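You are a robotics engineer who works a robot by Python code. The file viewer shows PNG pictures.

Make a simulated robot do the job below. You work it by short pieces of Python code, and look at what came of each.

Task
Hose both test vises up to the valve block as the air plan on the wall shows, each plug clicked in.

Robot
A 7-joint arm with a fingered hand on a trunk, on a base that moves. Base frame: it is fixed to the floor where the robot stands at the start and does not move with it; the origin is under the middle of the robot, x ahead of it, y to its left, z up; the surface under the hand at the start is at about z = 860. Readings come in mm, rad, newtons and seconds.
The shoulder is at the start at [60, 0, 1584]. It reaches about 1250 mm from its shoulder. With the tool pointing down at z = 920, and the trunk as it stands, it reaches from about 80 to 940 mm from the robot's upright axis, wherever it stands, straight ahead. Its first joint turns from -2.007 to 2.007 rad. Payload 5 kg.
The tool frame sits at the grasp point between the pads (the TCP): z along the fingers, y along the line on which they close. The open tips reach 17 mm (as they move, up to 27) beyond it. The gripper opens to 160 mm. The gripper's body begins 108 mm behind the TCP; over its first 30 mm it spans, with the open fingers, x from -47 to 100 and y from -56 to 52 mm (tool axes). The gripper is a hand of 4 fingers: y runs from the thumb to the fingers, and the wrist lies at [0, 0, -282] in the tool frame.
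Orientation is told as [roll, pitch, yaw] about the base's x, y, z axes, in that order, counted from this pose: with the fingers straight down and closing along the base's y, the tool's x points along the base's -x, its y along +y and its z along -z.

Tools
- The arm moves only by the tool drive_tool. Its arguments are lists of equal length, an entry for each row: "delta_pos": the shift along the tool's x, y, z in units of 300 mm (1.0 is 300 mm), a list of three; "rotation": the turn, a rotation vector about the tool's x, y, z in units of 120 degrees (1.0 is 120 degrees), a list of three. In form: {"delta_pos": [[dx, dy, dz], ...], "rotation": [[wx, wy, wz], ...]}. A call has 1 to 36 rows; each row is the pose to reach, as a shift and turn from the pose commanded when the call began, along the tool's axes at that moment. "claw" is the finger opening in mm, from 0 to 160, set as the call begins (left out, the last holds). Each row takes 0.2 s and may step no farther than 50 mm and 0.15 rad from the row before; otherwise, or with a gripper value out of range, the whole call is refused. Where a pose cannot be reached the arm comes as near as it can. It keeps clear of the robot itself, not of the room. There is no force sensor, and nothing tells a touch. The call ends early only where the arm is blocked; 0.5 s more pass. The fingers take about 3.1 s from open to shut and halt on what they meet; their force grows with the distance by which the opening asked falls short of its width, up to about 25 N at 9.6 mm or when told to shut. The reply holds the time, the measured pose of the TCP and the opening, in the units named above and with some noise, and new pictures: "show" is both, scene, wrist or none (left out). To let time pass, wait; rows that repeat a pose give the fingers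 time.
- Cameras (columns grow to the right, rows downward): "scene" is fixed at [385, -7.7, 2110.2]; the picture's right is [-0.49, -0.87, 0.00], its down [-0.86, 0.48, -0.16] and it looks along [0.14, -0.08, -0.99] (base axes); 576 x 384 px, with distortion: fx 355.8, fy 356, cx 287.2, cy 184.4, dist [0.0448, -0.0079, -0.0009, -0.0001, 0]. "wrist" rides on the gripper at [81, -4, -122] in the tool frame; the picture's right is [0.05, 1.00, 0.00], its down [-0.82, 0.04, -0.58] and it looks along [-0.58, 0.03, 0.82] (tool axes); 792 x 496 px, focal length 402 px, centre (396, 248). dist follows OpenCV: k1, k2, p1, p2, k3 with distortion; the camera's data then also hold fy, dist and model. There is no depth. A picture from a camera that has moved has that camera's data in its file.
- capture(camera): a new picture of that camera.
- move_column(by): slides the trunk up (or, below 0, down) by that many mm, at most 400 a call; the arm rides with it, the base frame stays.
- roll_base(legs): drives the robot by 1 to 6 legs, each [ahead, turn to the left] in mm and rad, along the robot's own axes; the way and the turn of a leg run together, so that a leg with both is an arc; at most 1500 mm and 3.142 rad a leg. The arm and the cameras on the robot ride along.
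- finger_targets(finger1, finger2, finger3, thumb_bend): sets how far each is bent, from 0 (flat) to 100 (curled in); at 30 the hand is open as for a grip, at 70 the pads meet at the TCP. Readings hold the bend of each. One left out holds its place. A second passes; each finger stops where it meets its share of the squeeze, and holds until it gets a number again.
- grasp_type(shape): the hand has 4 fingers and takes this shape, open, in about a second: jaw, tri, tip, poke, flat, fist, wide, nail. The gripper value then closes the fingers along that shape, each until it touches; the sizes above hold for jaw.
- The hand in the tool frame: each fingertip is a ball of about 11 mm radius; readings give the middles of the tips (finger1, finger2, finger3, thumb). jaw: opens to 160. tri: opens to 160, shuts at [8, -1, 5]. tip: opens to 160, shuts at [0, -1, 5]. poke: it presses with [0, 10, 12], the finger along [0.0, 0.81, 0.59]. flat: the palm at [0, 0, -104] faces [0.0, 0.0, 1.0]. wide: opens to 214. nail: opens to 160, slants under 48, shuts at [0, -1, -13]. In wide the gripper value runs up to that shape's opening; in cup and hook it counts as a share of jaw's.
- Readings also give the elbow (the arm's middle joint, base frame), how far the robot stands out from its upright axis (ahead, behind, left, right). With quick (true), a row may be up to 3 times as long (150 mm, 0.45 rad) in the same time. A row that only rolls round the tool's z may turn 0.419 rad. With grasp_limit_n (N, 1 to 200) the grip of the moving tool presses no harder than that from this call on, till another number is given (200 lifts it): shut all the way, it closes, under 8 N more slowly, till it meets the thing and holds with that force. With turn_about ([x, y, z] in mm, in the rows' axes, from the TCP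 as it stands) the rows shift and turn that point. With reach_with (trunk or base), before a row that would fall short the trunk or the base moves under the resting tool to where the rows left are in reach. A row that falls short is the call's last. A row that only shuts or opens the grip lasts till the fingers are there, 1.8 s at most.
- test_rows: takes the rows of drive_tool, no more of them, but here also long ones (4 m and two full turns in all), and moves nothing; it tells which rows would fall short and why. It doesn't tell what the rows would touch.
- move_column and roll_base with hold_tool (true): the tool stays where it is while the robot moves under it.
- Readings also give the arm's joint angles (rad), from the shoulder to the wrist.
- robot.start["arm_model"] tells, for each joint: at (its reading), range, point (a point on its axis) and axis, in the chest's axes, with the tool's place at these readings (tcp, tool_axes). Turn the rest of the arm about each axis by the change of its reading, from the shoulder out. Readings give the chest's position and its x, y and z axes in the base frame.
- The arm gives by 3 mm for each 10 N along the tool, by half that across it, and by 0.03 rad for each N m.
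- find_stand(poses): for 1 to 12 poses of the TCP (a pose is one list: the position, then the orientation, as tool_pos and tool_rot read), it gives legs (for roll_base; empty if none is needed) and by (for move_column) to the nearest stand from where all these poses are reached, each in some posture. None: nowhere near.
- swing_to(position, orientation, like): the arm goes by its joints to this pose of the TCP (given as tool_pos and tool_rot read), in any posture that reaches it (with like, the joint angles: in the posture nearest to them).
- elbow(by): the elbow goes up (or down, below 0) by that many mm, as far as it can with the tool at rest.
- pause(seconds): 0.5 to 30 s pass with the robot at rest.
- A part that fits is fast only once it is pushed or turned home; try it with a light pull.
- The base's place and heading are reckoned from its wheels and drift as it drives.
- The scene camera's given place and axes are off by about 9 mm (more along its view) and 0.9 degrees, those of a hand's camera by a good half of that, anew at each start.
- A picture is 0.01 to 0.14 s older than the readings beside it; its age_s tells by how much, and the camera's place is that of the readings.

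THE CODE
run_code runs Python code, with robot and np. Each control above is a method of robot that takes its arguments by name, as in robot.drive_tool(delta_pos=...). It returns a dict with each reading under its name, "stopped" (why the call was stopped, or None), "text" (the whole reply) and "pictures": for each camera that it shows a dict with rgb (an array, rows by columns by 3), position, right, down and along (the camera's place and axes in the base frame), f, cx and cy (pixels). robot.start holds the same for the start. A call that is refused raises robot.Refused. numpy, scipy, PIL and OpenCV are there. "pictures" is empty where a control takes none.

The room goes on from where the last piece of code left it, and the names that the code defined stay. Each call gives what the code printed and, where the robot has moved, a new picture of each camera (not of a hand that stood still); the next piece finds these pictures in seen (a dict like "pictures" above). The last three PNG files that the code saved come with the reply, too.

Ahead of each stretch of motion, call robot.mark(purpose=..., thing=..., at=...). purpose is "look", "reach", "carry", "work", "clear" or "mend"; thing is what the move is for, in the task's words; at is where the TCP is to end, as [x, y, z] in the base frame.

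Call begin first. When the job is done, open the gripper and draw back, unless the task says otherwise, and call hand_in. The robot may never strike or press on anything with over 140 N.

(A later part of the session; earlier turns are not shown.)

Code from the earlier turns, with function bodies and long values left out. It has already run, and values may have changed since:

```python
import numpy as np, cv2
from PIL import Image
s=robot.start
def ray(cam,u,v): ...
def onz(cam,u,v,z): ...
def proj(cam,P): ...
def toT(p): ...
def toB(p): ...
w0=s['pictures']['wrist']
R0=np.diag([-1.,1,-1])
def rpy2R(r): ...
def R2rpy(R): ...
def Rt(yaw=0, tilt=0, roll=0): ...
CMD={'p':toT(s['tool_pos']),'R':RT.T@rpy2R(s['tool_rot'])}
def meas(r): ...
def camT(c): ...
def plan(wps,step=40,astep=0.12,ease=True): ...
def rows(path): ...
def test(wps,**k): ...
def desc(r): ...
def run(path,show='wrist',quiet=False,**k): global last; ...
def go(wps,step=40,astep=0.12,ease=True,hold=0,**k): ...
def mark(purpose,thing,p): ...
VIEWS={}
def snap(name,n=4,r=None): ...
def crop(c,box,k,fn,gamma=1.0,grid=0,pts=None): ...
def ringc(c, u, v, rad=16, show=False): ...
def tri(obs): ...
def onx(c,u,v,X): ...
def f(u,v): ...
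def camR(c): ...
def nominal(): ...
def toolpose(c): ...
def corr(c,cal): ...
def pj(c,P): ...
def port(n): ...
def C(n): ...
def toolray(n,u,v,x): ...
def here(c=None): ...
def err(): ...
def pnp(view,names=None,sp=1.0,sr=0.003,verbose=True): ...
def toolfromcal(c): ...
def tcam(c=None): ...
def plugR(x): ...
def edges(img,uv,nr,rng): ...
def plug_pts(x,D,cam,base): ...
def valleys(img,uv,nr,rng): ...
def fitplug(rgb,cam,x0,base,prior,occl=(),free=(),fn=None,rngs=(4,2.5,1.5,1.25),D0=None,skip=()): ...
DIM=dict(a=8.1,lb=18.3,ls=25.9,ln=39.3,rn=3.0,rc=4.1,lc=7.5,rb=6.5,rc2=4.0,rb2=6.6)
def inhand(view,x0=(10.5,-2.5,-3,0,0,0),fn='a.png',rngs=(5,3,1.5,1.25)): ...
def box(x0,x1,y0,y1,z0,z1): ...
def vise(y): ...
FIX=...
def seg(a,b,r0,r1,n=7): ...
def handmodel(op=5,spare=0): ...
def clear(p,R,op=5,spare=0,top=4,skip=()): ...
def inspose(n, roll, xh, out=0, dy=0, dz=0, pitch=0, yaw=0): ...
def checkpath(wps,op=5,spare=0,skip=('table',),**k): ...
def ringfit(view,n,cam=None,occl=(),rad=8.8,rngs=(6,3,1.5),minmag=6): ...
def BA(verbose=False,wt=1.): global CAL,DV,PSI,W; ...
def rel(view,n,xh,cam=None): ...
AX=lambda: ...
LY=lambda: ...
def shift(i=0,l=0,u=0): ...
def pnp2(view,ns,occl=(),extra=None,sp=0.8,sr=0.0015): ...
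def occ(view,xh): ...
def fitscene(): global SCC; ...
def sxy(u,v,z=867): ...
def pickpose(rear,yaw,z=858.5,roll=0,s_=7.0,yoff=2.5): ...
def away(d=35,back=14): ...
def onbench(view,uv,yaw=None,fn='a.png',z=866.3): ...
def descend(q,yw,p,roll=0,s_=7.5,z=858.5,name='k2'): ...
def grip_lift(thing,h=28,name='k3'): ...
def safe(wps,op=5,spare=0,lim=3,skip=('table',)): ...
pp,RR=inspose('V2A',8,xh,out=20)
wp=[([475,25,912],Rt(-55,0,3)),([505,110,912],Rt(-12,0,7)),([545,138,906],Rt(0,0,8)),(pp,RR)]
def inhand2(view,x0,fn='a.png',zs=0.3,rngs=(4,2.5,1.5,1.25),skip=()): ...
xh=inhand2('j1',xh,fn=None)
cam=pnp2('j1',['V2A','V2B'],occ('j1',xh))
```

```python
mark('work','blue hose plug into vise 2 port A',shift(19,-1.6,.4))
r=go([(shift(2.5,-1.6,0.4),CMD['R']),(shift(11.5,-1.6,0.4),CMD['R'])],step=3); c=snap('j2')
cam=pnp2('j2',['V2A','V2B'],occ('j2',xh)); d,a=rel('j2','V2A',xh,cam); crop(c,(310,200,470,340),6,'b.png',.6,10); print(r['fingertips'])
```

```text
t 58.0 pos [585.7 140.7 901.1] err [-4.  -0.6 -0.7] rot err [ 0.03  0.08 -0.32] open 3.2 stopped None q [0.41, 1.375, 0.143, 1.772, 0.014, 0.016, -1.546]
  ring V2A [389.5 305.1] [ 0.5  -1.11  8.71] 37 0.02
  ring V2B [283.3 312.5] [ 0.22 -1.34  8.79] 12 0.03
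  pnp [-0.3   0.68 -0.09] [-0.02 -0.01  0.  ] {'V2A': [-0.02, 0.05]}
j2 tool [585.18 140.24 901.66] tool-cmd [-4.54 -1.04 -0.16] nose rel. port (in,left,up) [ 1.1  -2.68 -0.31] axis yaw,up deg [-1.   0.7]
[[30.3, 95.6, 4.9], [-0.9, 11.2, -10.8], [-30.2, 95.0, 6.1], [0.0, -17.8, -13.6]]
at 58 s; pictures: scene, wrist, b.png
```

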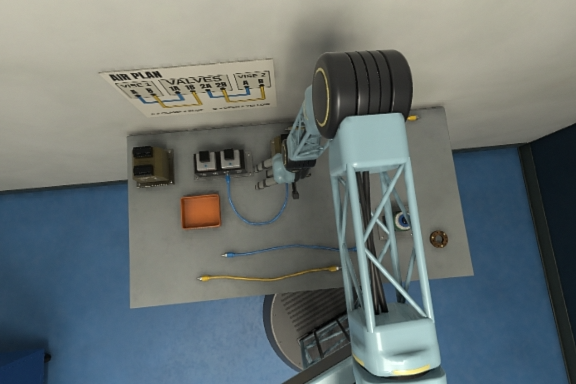

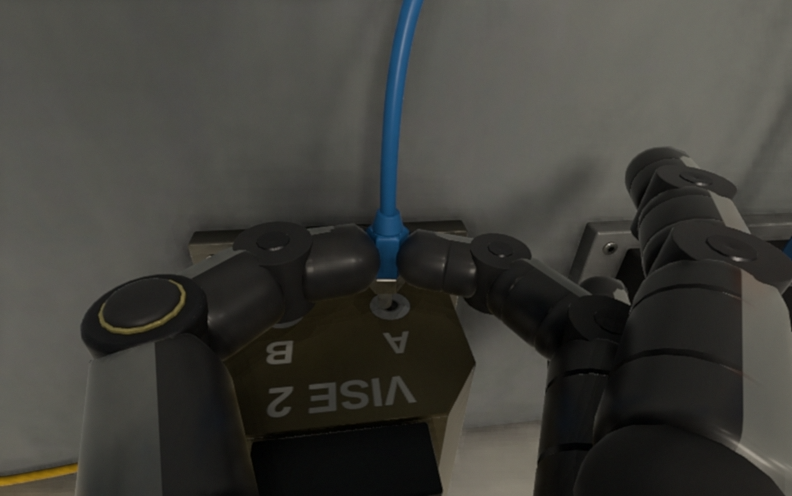

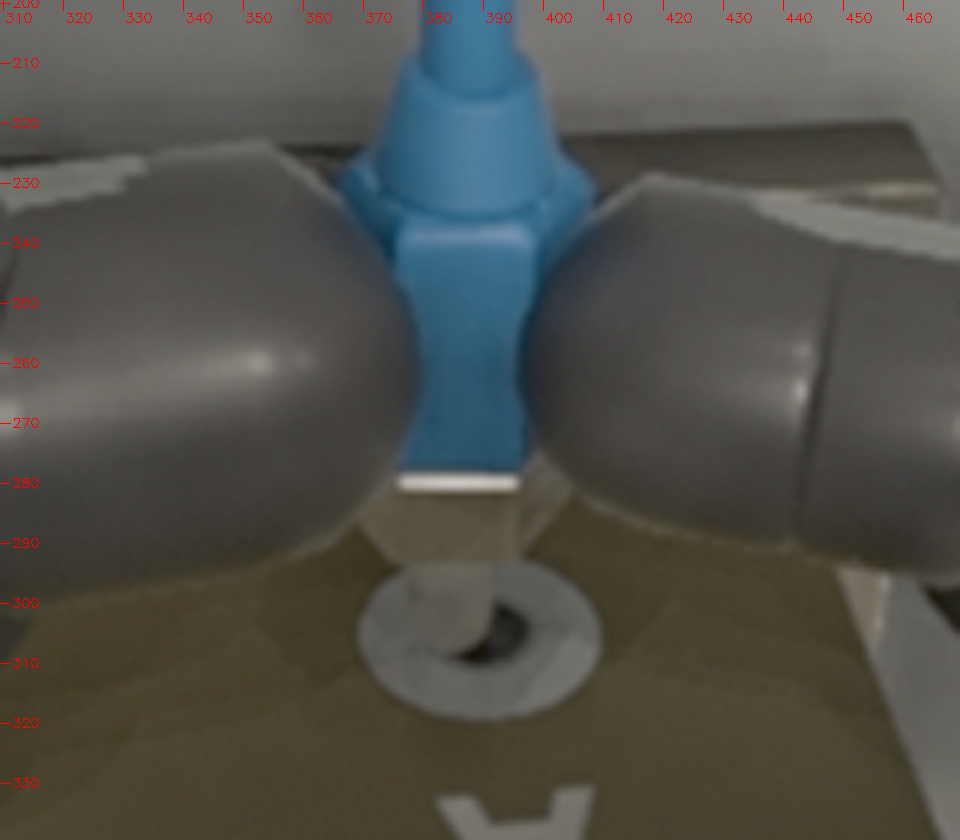

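```python
mark('mend','blue hose plug into vise 2 port A',shift(0,2.3,0))
r=go([(shift(-4,0.8,0.2),CMD['R']),(shift(-3.5,2.3,0.3),CMD['R'])],step=2.5,ease=False); c=snap('j3')
cam=pnp2('j3',['V2A','V2B'],occ('j3',xh)); d,a=rel('j3','V2A',xh,cam); crop(c,(310,200,470,340),6,'b.png',.6,10); print(r['fingertips'])
```

```text
t 59.0 pos [585.9 143.3 901.8] err [-0.3 -0.2 -0.3] rot err [ 0.03 -0.1  -0.43] open 2.8 stopped None q [0.405, 1.374, 0.143, 1.772, 0.016, 0.012, -1.543]
  ring V2A [383.9 301.3] [-0.37 -0.89  8.59] 31 0.03
  ring V2B [254.2 319.7] [-8.58  4.4   8.83] 7 0.09
  pnp [ 0.42  0.49 -0.05] [-0.02  0.01 -0.  ] {'V2A': [0.03, 0.04]}
j3 tool [587.68 142.75 901.46] tool-cmd [ 1.49 -0.78 -0.66] nose rel. port (in,left,up) [ 3.62 -0.19 -0.43] axis yaw,up deg [-0.9  0.9]
[[30.3, 95.6, 4.9], [-0.9, 11.2, -10.8], [-30.2, 95.0, 6.1], [-0.3, -16.0, -14.1]]
at 59 s; pictures: scene, wrist, b.png
```

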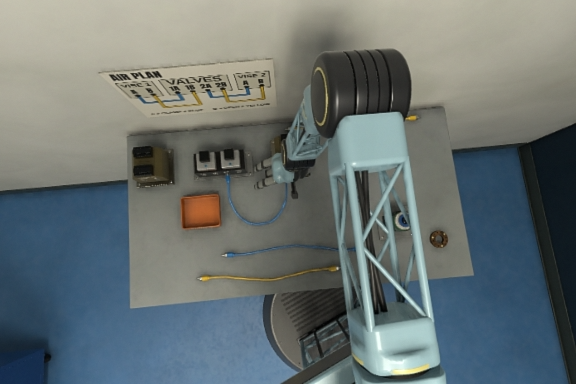

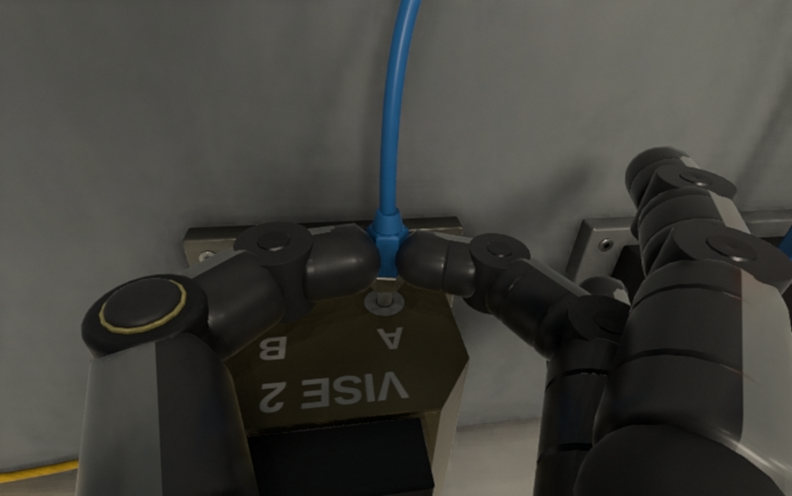

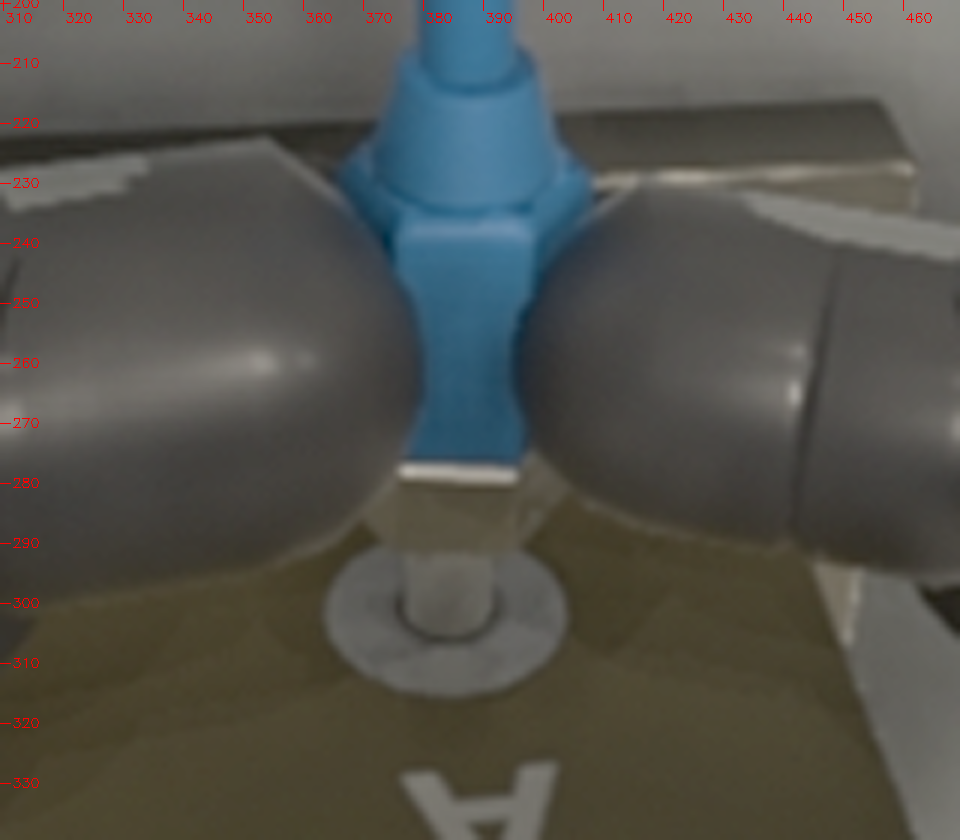

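```python
def press_pull(n,push,rings,tag,thing,pull=4.5,l=0,u=0):
    mark('work',thing+', press home',shift(push,l,u))
    r=go([(shift(push,l,u),CMD['R'])],step=3.2); c=snap(tag+'a')
    cam=pnp2(tag+'a',rings,occ(tag+'a',xh)); d,a=rel(tag+'a',n,xh,cam); A=crop(c,(320,205,460,325),6,'b.png',.6,10)
    p,_=toolfromcal(cam); over=float((CMD['p']-p)@AX()); print('overtravel',round(over,1))
    if d[0]<11 or over<4: print('NOT HOME'); return False
    mark('work',thing+', light pull',shift(-over-pull))
    r=go([(shift(-over-pull),CMD['R'])],step=4.5); c=snap(tag+'b')
    cam=pnp2(tag+'b',rings,occ(tag+'b',xh)); d,a=rel(tag+'b',n,xh,cam); B=crop(c,(320,205,460,325),6,'b.png',.6,10); print(r['fingertips'])
    Image.fromarray(np.hstack([A,B])).save('b.png'); return True
press_pull('V2A',18,['V2A'],'j4','blue hose plug in vise 2 port A')
```

```text
t 60.5 pos [596.3 143.4 900.9] err [-7.8 -0.4 -1.2] rot err [-0.03  0.31  0.03] open 2.7 stopped None q [0.405, 1.377, 0.143, 1.738, 0.009, 0.051, -1.541]
  ring V2A [383.8 281.6] [-0.01 -2.2   8.8 ] 2 0.0
  pnp [0. 0. 0.] [0. 0. 0.] {}
j4a tool [596.59 142.68 901.7 ] tool-cmd [-7.6  -1.08 -0.41] nose rel. port (in,left,up) [12.57 -0.18 -0.44] axis yaw,up deg [-0.6  0.4]
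overtravel 7.6
t 61.6 pos [595.9 143.4 901.2] err [ 3.8 -0.2 -0.9] rot err [ 0.03 -0.1  -0.14] open 2.1 stopped None q [0.405, 1.374, 0.143, 1.751, 0.007, 0.031, -1.539]
  ring V2A [384.  281.8] [ 0.08 -1.44  8.77] 4 0.04
  pnp [0. 0. 0.] [0. 0. 0.] {}
j4b tool [596.45 142.66 902.35] tool-cmd [ 4.37 -0.94  0.24] nose rel. port (in,left,up) [12.41 -0.2   0.51] axis yaw,up deg [-0.6  0.9]
[[30.3, 95.6, 4.9], [-0.9, 11.2, -10.8], [-30.2, 95.0, 6.1], [0.1, -16.7, -13.4]]
at 62 s; pictures: scene, wrist, b.png
```

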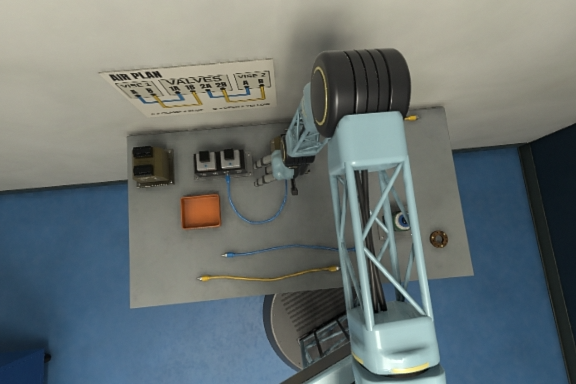

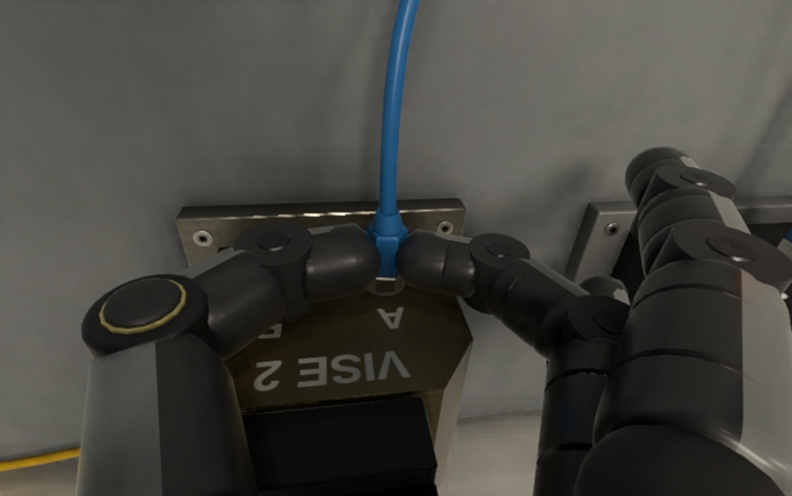

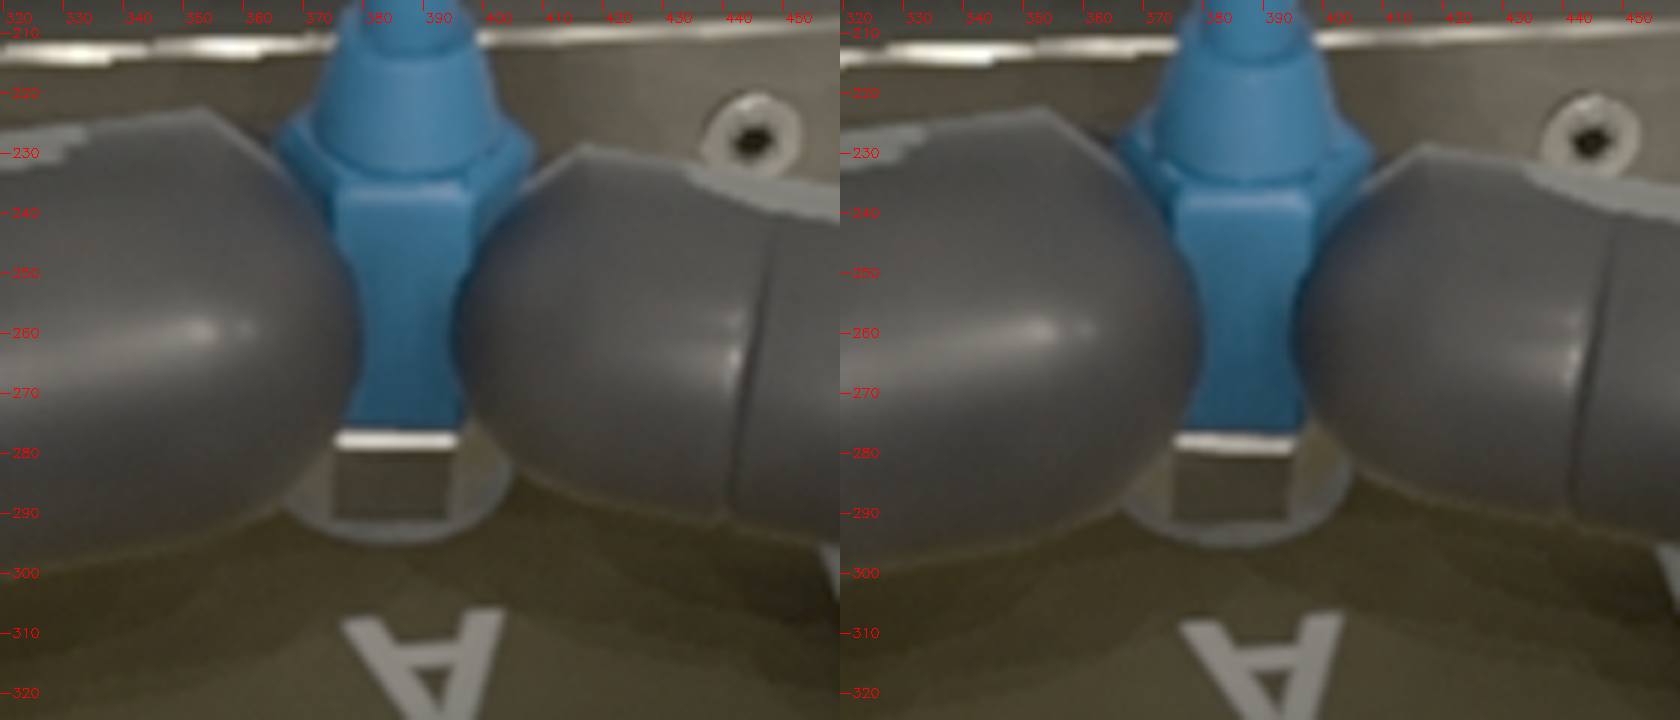

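```python
w0c=corr(camT(w0),CAL); VIEWS['w0']=dict(camT(w0),tips=np.array(s['fingertips']))
for n,(u,v),z in [('corner',(231.5,89),860),('edge',(350,143.5),860),('edge2',(560,240),860),('ytip',(314.5,103),866.5),('blue0',(330.5,109),866.5),('rear',(346,115.5),866.5),('hose',(375,131),863),('hose2',(420,158),863),('ymid',(480,197),863)]:
    print(n,onz(w0c,u,v,z).round(1))
print(tri([(C('p1'),f(817,157)),(SCC,(276.3,106.3))]),tri([(C('p2'),f(503,149)),(SCC,(147.3,116.8))]))
print('edge p1',onz(C('p1'),470,289.5,860).round(1),'edge j',onz(C('j4b'),500,419,860).round(1))
crop(VIEWS['j4b'],(430,380,560,470),8,'a.png',.8,10)
```

```text
corner [ 798.9 -455.4  860. ]
edge [ 797.6 -307.3  860. ]
edge2 [794.8  26.4 860. ]
ytip [ 768.5 -363.9  866.5]
blue0 [ 766.6 -344.7  866.5]
rear [ 765.5 -325.5  866.5]
hose [ 768.1 -286.4  863. ]
hose2 [ 774.1 -220.3  863. ]
ymid [ 786.8 -120.4  863. ]
(array([ 802.28736155,  150.01213285, 1000.70097623]), [[-0.6, -0.0], [-0.2, 0.0]]) (array([803.05493445, 574.40938406, 997.23511722]), [[-0.5, -0.1], [-0.2, 0.1]])
edge p1 [794.8 248.4 860. ] edge j [799.  245.6 860. ]
at 62 s; pictures: a.png
```

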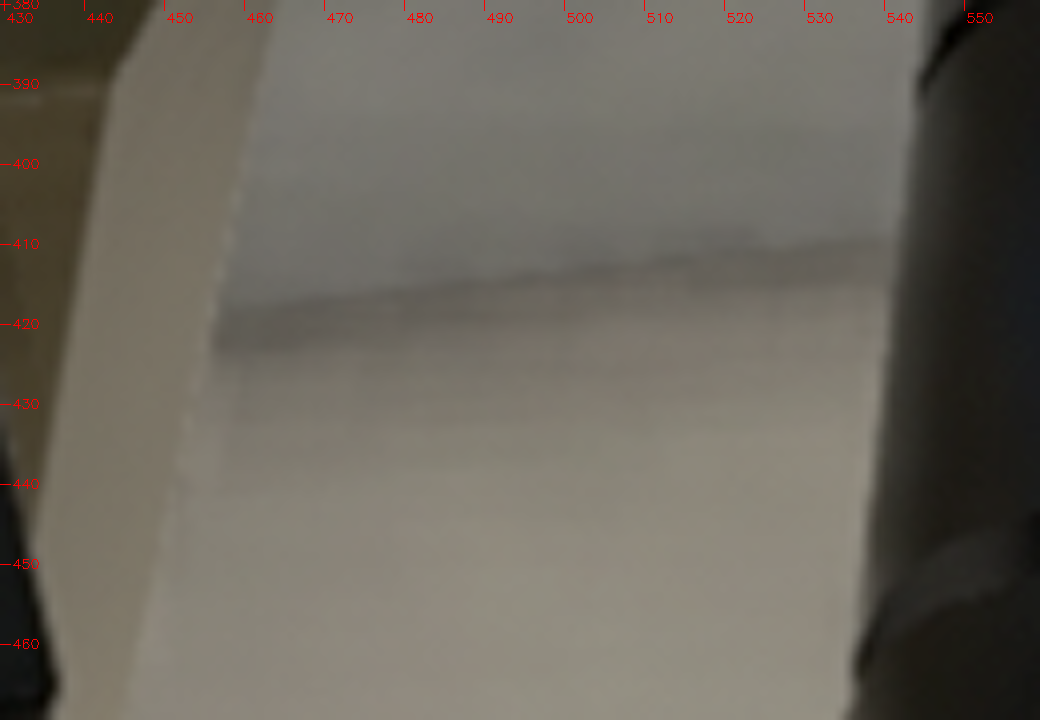

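```python
FIX['wall']=box(800,900,-2000,2000,0,3000)
def release(thing,back=2.5):
    mark('clear',thing,shift(back)); r=go([(shift(back),CMD['R'])],claw=20,grasp_limit_n=200,hold=2,show=None); print(r['shape'],r['fingertips'],r['bend']); return r
Rk=Rt(-89.3,0,-8); F3=np.array([-30,125,-15.5])
rake=lambda X,Y,Z: np.array([X,Y,Z],float)-Rk@F3
print(rake(790,-334,872.5),clear(rake(790,-334,872.5),Rk,op=28,top=6))
wp=[away(35,22),([505,60,965],Rt(-25,0,8)),([560,-200,975],Rt(-72,0,-3)),(rake(778,-334,915),Rk)]
if safe(wp,op=24,lim=1):
    release('blue hose plug in vise 2 port A')
    mark('reach','yellow hose plug by the wall',wp[-1][0])
    r=go(wp,claw=28,step=38); print(r['fingertips'],r['bend'],r['elbow']); c=snap('y1')
```

```text
[ 663.70219731 -305.54085645  874.54748255] [(1.6, 'f1', 'table'), (1.6, 'f3', 'table'), (8.2, 'f1', 'wall'), (8.3, 'f3', 'wall'), (12.1, 'f2', 'table'), (19.6, 'thumb', 'table')]
clearance [(0.3, ('f3', 'vb')), (5.3, ('f3', 'V2jaw')), (11.6, ('thumb', 'reg')), (14.3, ('thumb', 'V2b2'))] every row is in reach
at 62 s; pictures: scene, wrist
```

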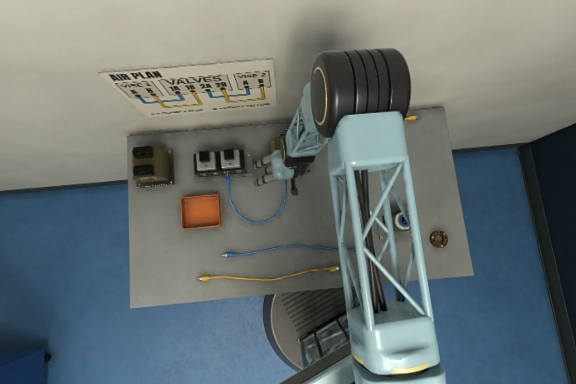

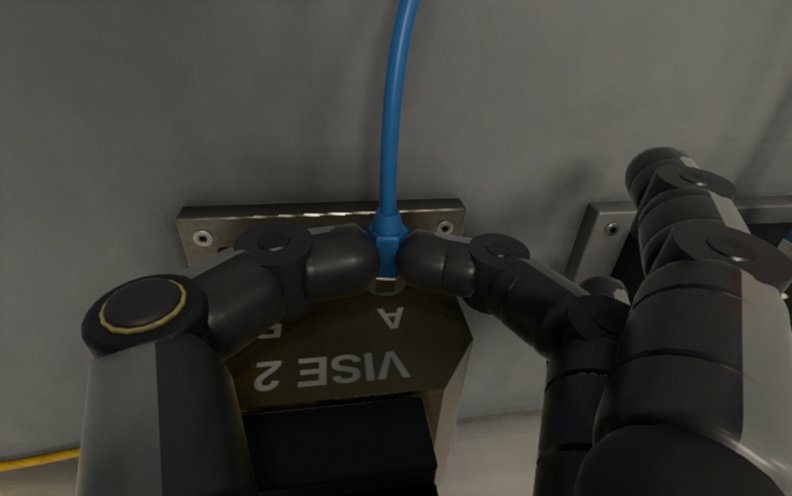

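```python
def release(thing,back=2.5):
    mark('clear',thing,shift(back)); r=go([(shift(back),CMD['R'])],claw=20,hold=2,show=None); print(r['shape'],r['fingertips'],r['bend']); return r
release('blue hose plug in vise 2 port A')
wp=[away(35,22),([505,60,970],Rt(-25,0,8)),([570,-190,980],Rt(-72,0,-3)),(rake(778,-334,915),Rk)]
if safe(wp,op=24,lim=0):
    mark('reach','yellow hose plug by the wall',wp[-1][0])
    r=go(wp,claw=28,step=38,grasp_limit_n=200); print(r['fingertips'],r['bend'],r['elbow']); c=snap('y1')
```

```text
t 62.8 pos [593.9 146.  902.1] err [-0.7  2.4 -0. ] rot err [-0.03 -0.1   0.09] open 15.6 stopped None q [0.403, 1.374, 0.143, 1.752, 0.005, 0.035, -1.538]
nail [[30.6, 104.1, -0.3], [0.1, 17.8, -12.2], [-29.9, 104.8, 0.3], [0.3, -23.6, -12.9]] [19.0, 71.0, 18.0, 54.0]
clearance [(0.3, ('f3', 'vb')), (6.9, ('f3', 'V2jaw')), (12.0, ('thumb', 'V2b2')), (12.3, ('thumb', 'V2body'))] every row is in reach
t 66.9 pos [ 650.  -306.   915.5] err [-1.7 -0.4 -1.5] rot err [ 0.   -0.04  0.31] open 27.0 stopped None q [0.674, 1.477, -0.34, 1.316, 0.567, 0.567, -0.84]
[[29.7, 125.2, -14.8], [-0.3, 23.9, -12.0], [-29.6, 124.4, -15.1], [0.3, -26.6, -14.2]] [1.0, 68.0, 1.0, 53.0] [441.1, -324.1, 1587.7]
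at 67 s; pictures: scene, wrist
```

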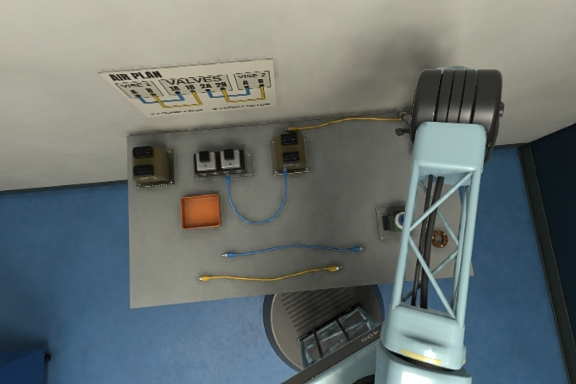

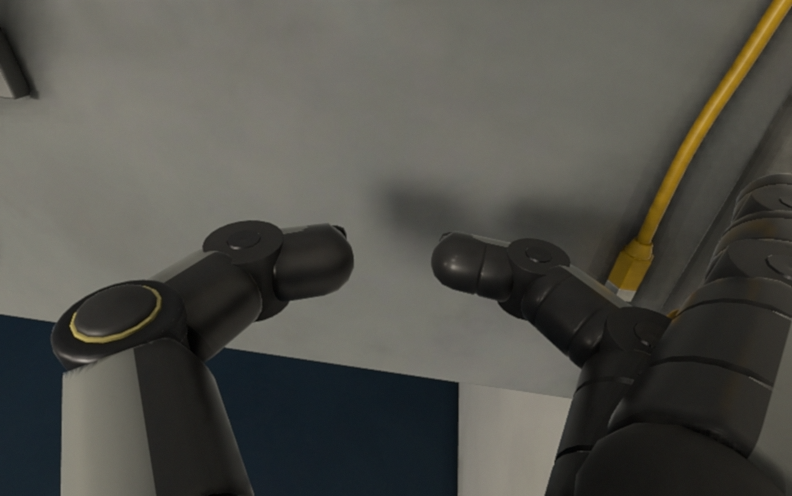

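```python
c=C('y1'); crop(c,(580,80,792,320),5,'a.png',.7,10)
for n,(u,v),z in [('rear',(639,251),866.5),('blue0',(622.5,285),866.5),('hose',(690,146),863),('hose2',(770,17),863),('edge',(758,132),860),('edge2',(690,260),860)]: print(n,onz(c,u,v,z).round(1))
err()
```

```text
rear [ 766.8 -325.8  866.5]
blue0 [ 767.3 -348.2  866.5]
hose [ 767.7 -272.1  863. ]
hose2 [ 772.4 -223.3  863. ]
edge [ 792.8 -264.2  860. ]
edge2 [ 796.8 -331.4  860. ]
cam-based pos [ 647.6 -304.9  916.2] err [-4.1  0.6 -0.9] [0.01 0.01 0.13]
at 67 s; pictures: a.png
```

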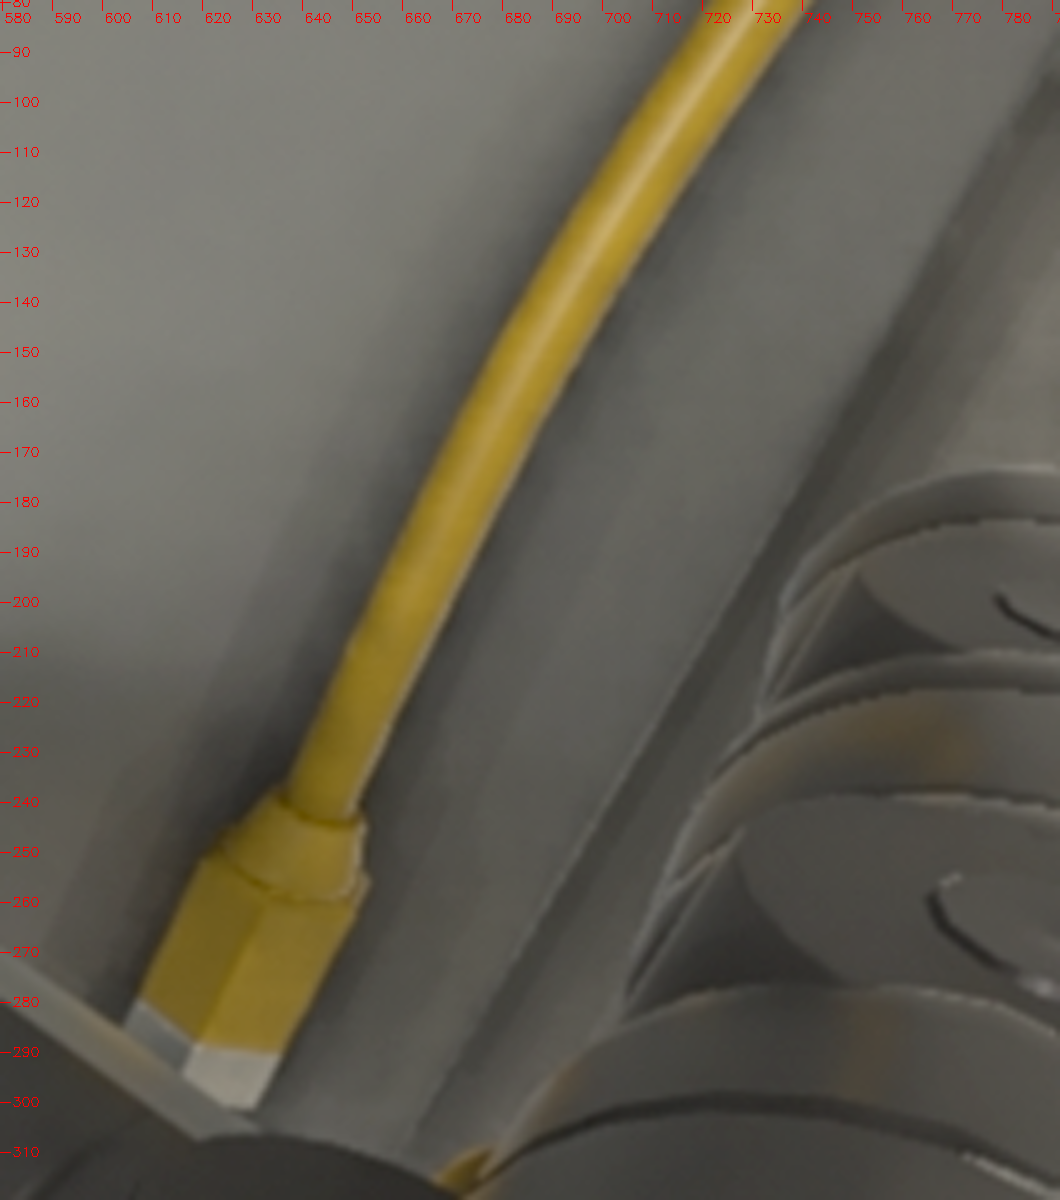

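```python
mark('reach','yellow hose plug by the wall',rake(793,-334,873))
r=go([(rake(792.5,-334,895),Rk),(rake(793,-334,873.5),Rk)],step=12); print(r['fingertips']); p,R=err(); print((p+np.array(r['fingertips'])@R.T).round(1))
if np.linalg.norm(p-CMD['p'])<6:
    mark('work','yellow hose plug, draw it clear of the wall',rake(662,-320,873.5))
    r=go([(rake(662,-320,873.5),Rk)],step=15); print(r['fingertips']); c=snap('y2'); crop(c,(492,60,792,380),4,'a.png',.7,10)
```

```text
t 68.3 pos [ 665.2 -307.4  876.1] err [-1.5 -1.8  0.6] rot err [0.06 0.08 0.02] open 27.0 stopped None q [0.677, 1.573, -0.347, 1.182, 0.56, 0.606, -0.789]
[[29.7, 125.2, -14.8], [-0.3, 23.9, -12.0], [-29.6, 124.4, -15.1], [0.3, -26.6, -14.2]]
cam-based pos [ 664.5 -307.6  876.9] err [-2.2 -2.1  1.4] [-0.04 -0.05 -0.11]
[[ 790.3 -276.6  874.3]
 [ 689.9 -307.7  885.5]
 [ 790.1 -335.9  874.7]
 [ 640.1 -307.6  894.7]]
t 70.8 pos [ 535.9 -290.   875.7] err [0.2 1.6 0.2] rot err [ 0.06 -0.04 -0.1 ] open 27.6 stopped None q [0.787, 1.457, -0.213, 1.566, 0.56, 0.295, -0.967]
[[29.7, 125.2, -14.8], [-0.3, 23.9, -12.0], [-29.6, 124.4, -15.1], [0.3, -26.6, -14.2]]
at 71 s; pictures: scene, wrist, a.png
```

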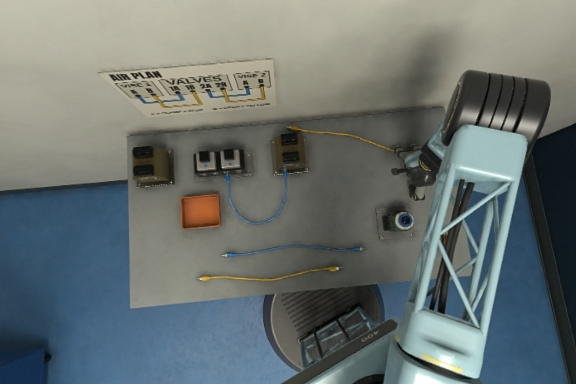

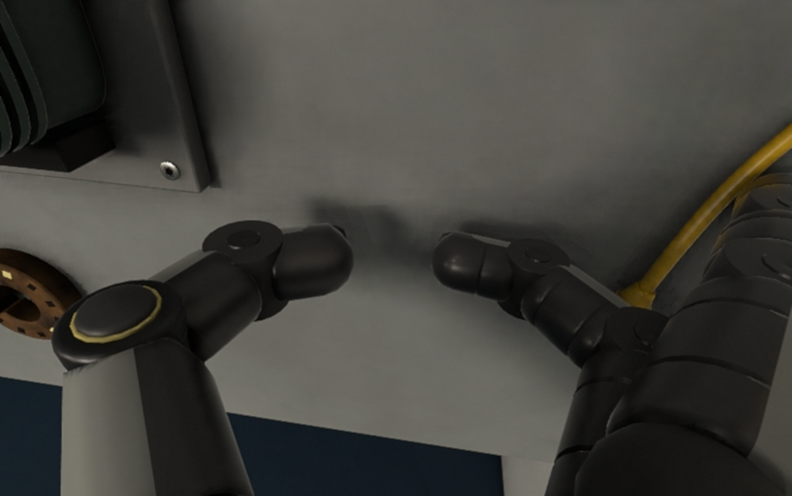

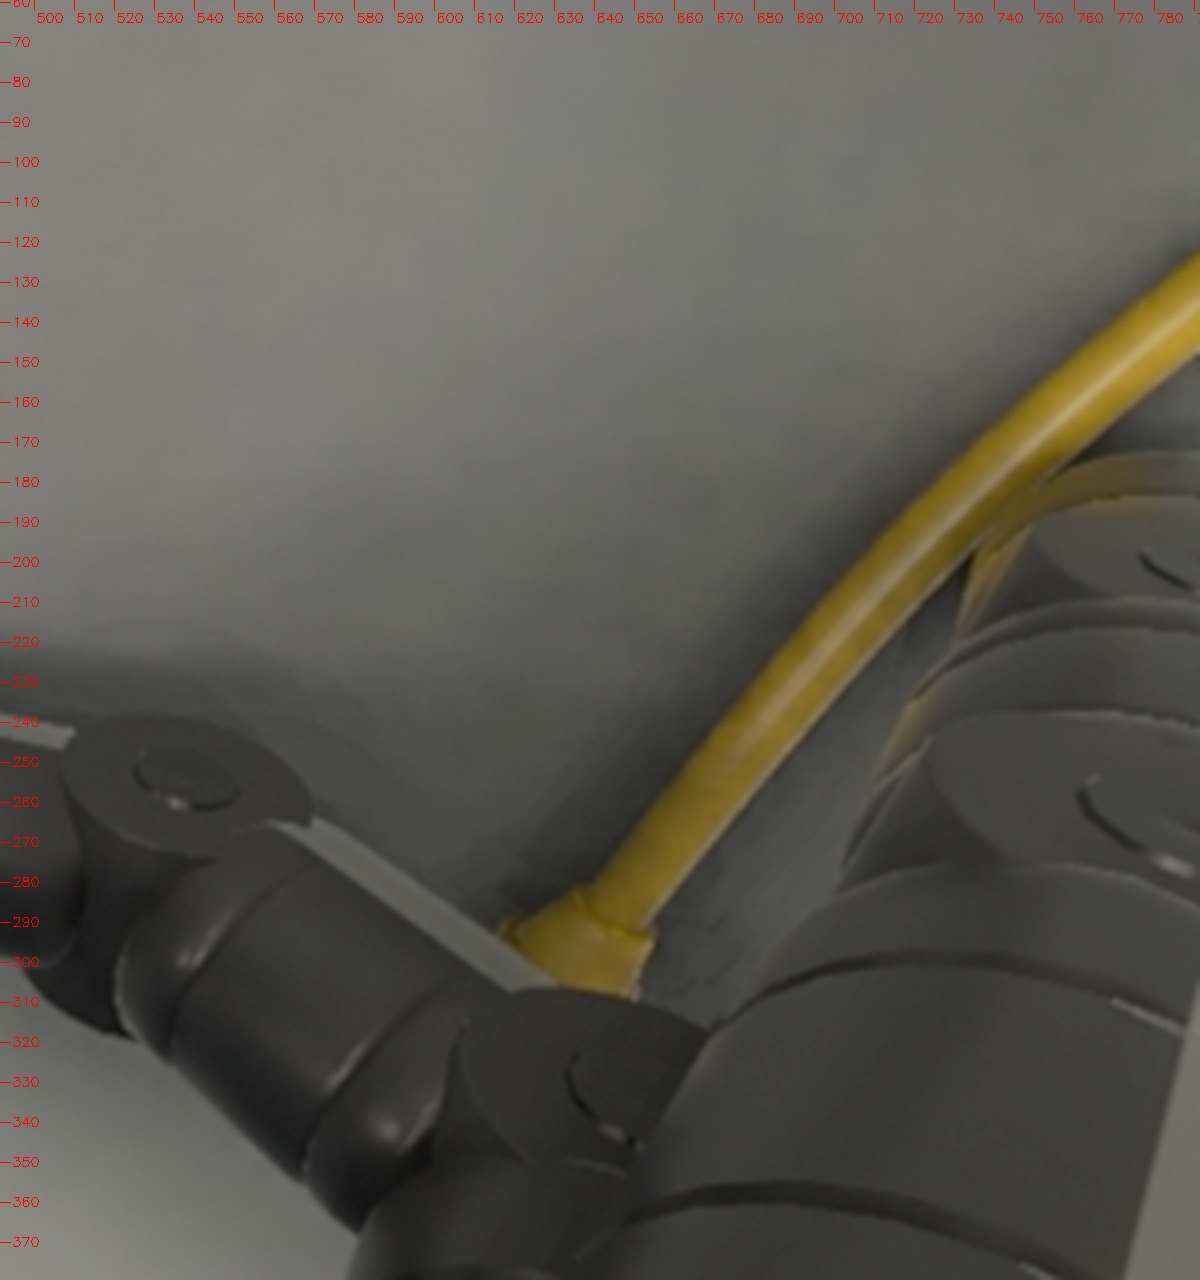

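```python
c=C('y2'); q=onz(c,633,303,866.5); q2=onz(c,683,238,864.5); yw=np.degrees(np.arctan2(*(q-q2)[1::-1])); print(q,q2,yw)
hp,hR=pickpose(q,yw,z=884)
wp=[(CMD['p']+[12,0,16],Rt(-90,0,-5)),(hp+[-35,8,12],Rt(yw*.7-27,0,-1)),(hp,hR)]
if safe(wp,op=28):
    mark('reach','yellow hose plug',hp)
    r=go(wp,step=25); c=snap('y3'); crop(c,(280,130,520,320),5,'b.png',.6,10)
```

```text
[ 637.85009935 -313.86721506  866.5       ] [ 644.1358505  -280.66609752  864.5       ] -100.72055132819406
clearance [(3.7, ('thumb', 'reg')), (30.6, ('f1', 'wall')), (39.4, ('palm', 'reg')), (42.5, ('f3', 'wall'))] every row is in reach
t 72.4 pos [ 639.9 -319.7  884.5] err [0.9 1.6 0.5] rot err [0.17 0.26 0.1 ] open 27.6 stopped None q [0.792, 1.471, -0.222, 1.386, 0.661, 0.365, -0.841]
at 72 s; pictures: scene, wrist, b.png
```

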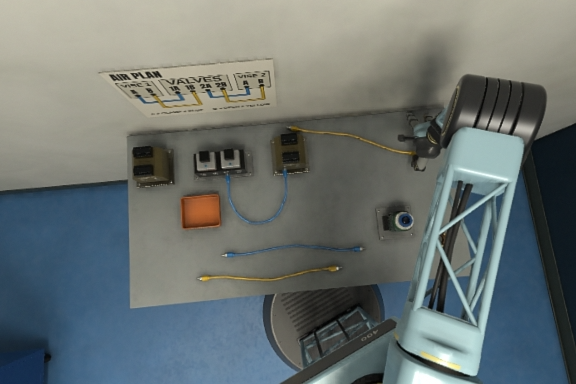

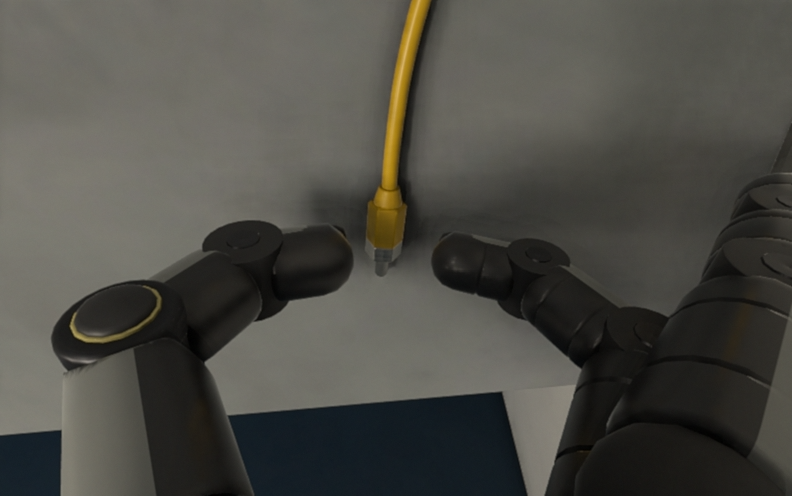

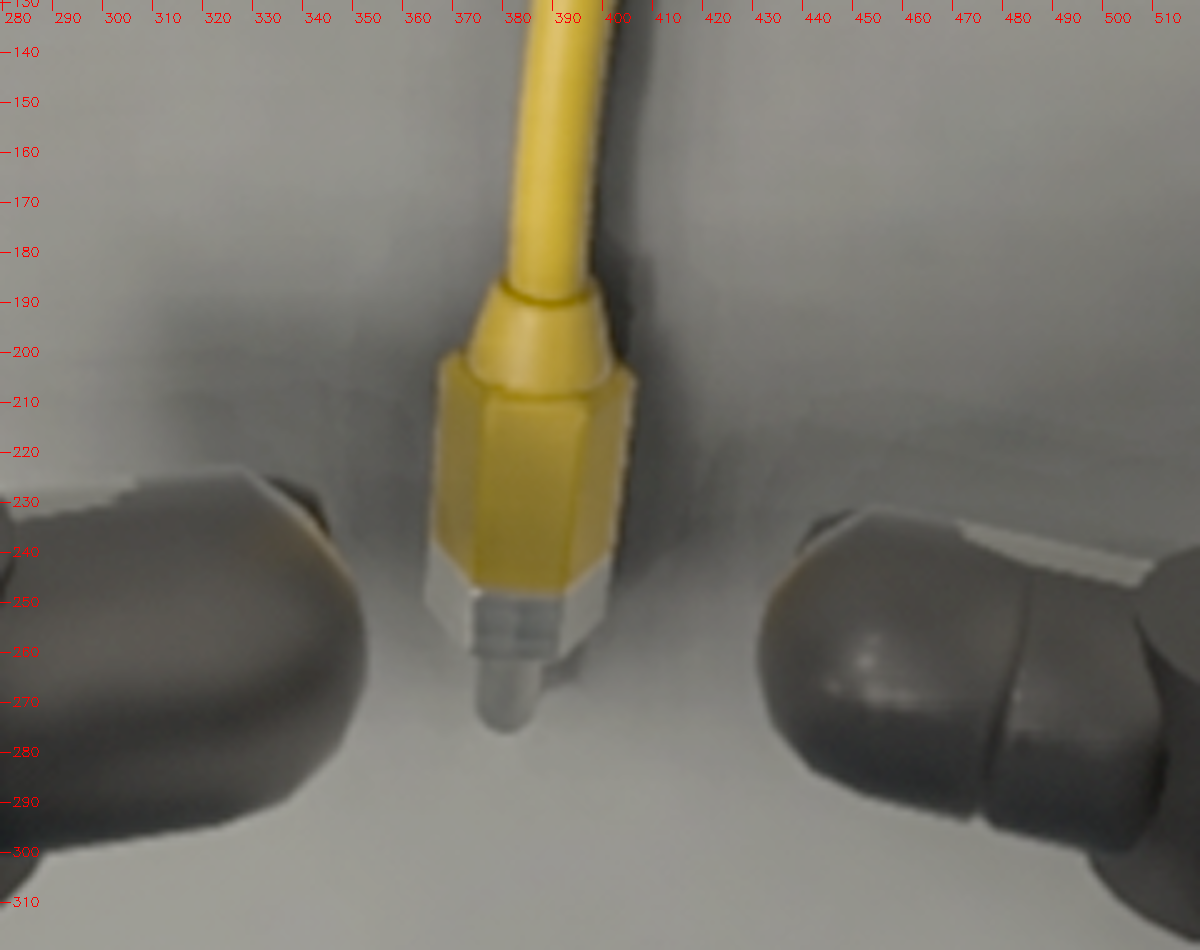

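```python
def grip_lift(thing,h=26,name='k3'):
    mark('reach',thing,CMD['p']); r=go([(CMD['p'],CMD['R'])],claw=0,grasp_limit_n=10,show=None,hold=2); print(r['fingertips'],r['bend'])
    if r['opening']<4.5: print('NOT HELD?'); return r
    mark('carry',thing,CMD['p']+[0,0,h]); r=go([(CMD['p']+[0,0,h],CMD['R'])],step=8); print(r['fingertips'],r['bend']); snap(name); return r
q,yw,p=onbench('y3',(387.5,203),fn=None)
mark('reach','yellow hose plug',pickpose(q,yw)[0])
r=descend(q,yw,p,name='y4'); x2=inhand('y4',(8,-2.5,-8,0,0,0),fn=None)
if 5.5<x2[0]<11 and abs(x2[1]+2.5)<3 and x2[2]<-6.3:
    r=grip_lift('yellow hose plug',name='y5'); xh=inhand2('y5',(x2[0],-2.5,-2,0,-2,0))
```

```text
plug rear [ 636.7 -311.8  867. ] roll,pitch [0.2 0.5] yaw -103.2 tool [ 637.8 -320.1  884.9] tool-cmd [-1.2  1.1  0.9] in tool [ 7.9 -2.5 17.9]
clear [(32.0, 'f1', 'wall'), (46.5, 'f3', 'wall'), (96.8, 'thumb', 'reg'), (100.3, 'f2', 'wall')]
t 73.7 pos [ 639.1 -320.2  858.6] err [0.4 0.7 0.1] rot err [-0.14  0.15 -0.04] open 28.1 stopped None q [0.792, 1.524, -0.225, 1.335, 0.679, 0.361, -0.798]
y4 rear [ 8.91 -3.01 -9.02] roll,pitch,yaw [-0.2  0.8  0. ] sd [0.33 0.04 0.45 0.49 0.31 0.13] tip [-30.79  -2.98  -8.5 ]
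t 75.2 pos [ 639.6 -320.5  859.9] err [1.  0.4 1.4] rot err [-0.15  0.1  -0.04] open 9.2 stopped None q [0.794, 1.52, -0.223, 1.339, 0.679, 0.358, -0.801]
[[30.2, 119.3, -9.5], [0.4, 13.0, -13.0], [-29.9, 118.6, -9.7], [0.2, -19.0, -13.4]] [7.0, 74.0, 7.0, 57.0]
t 76.7 pos [ 638.3 -321.   885.2] err [-0.3 -0.2  0.7] rot err [-0.14  0.15 -0.04] open 4.9 stopped None q [0.794, 1.47, -0.222, 1.391, 0.67, 0.358, -0.805]
[[30.1, 106.4, 0.6], [0.6, 11.9, -10.9], [-30.6, 96.4, 4.3], [0.3, -18.2, -13.9]] [17.0, 74.0, 25.0, 58.0]
y5 rear [ 6.78 -2.25 -2.05] roll,pitch,yaw [-2.2 -1.2  0.1] tip [-32.91  -2.2   -2.87]
at 77 s; pictures: scene, wrist, a.png
```

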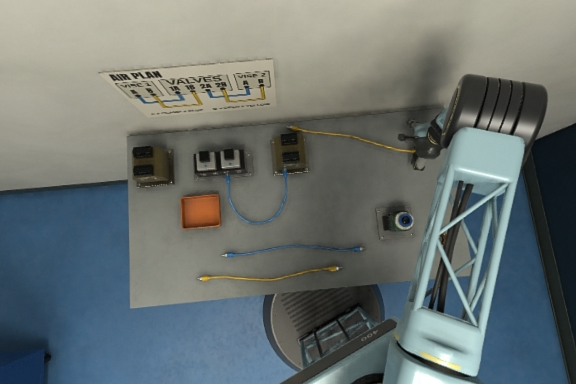

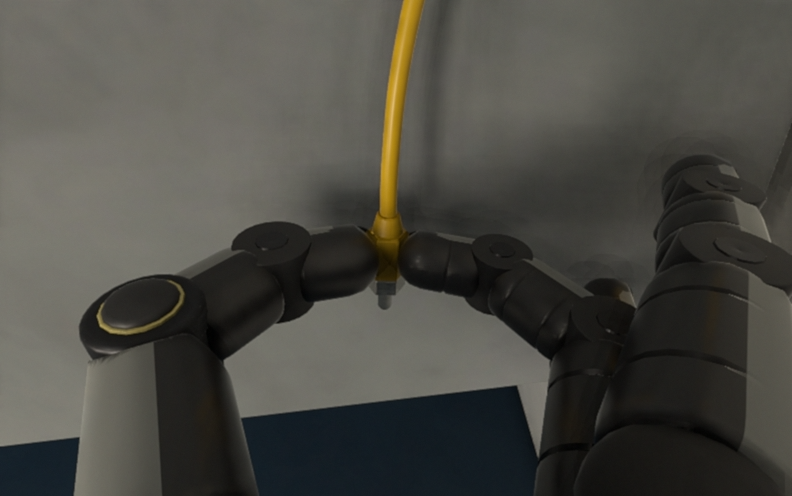

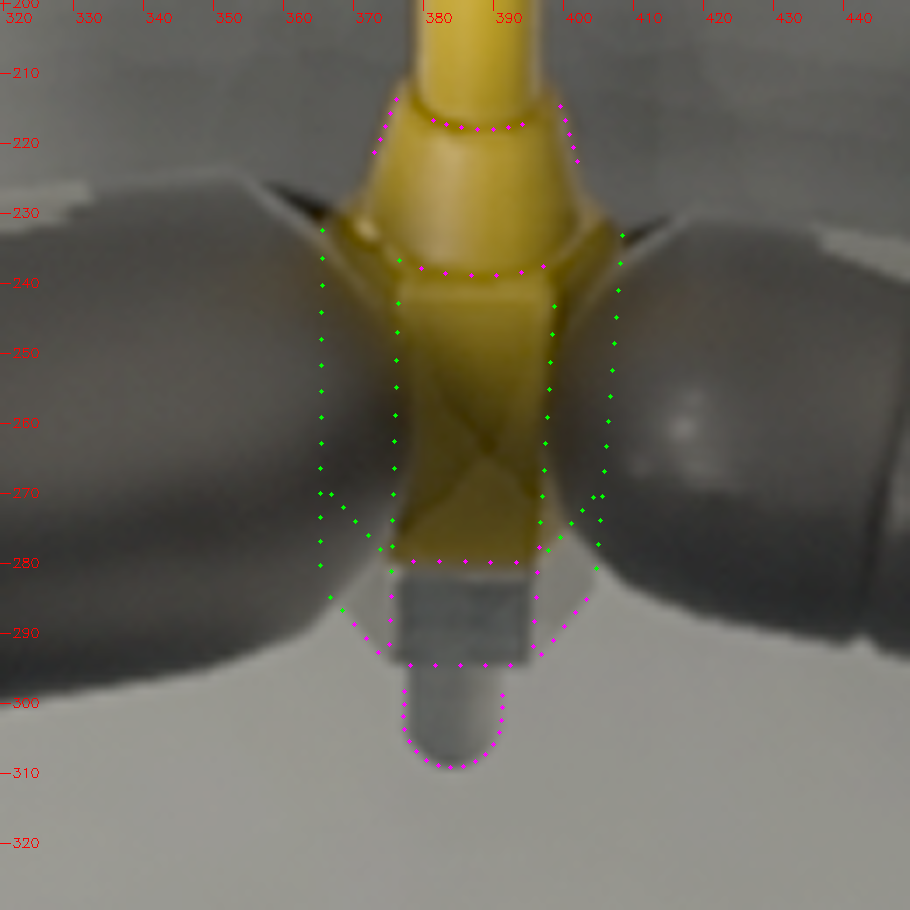

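```python
wp=[([640,-325,1050],Rt(-95,0,0)),([630,-290,1230],Rt(-65,0,0)),([600,-190,1335],Rt(-25,0,0))]
if safe(wp,spare=1):
    mark('carry','yellow hose to valve port 2B',wp[-1][0])
    r=go(wp,step=30,astep=.09,claw=0,grasp_limit_n=25); print(r['fingertips'],r['bend'],r['elbow'])
    r=robot.finger_targets(finger1=0,finger3=0); last=r; print(r['fingertips']); c=snap('y6'); xh=inhand2('y6',xh)
```

```text
clearance [(59.0, ('f1', 'wall')), (61.8, ('f3', 'wall')), (99, ('cam', 'wall')), (99, ('f2', 'wall'))] every row is in reach
t 81.4 pos [ 599.4 -187.5 1337.1] err [-0.6  2.5  2.1] rot err [-0.18  0.02  0.12] open 2.6 stopped None q [0.688, 0.555, -0.126, 2.018, 0.119, 0.574, -1.611]
[[29.9, 94.7, 5.0], [0.1, 11.0, -11.7], [-29.6, 94.7, 3.9], [-0.1, -16.5, -13.3]] [26.0, 74.0, 27.0, 59.0] [286.9, -192.6, 1981.1]
[[29.4, 122.6, -13.1], [0.1, 11.0, -11.7], [-30.6, 123.2, -13.6], [-0.1, -16.5, -13.3]]
y6 rear [ 6.78 -1.91 -1.87] roll,pitch,yaw [ 0.2 -2.1  0.1] tip [-32.9   -1.82  -3.34]
at 83 s; pictures: scene, wrist, a.png
```

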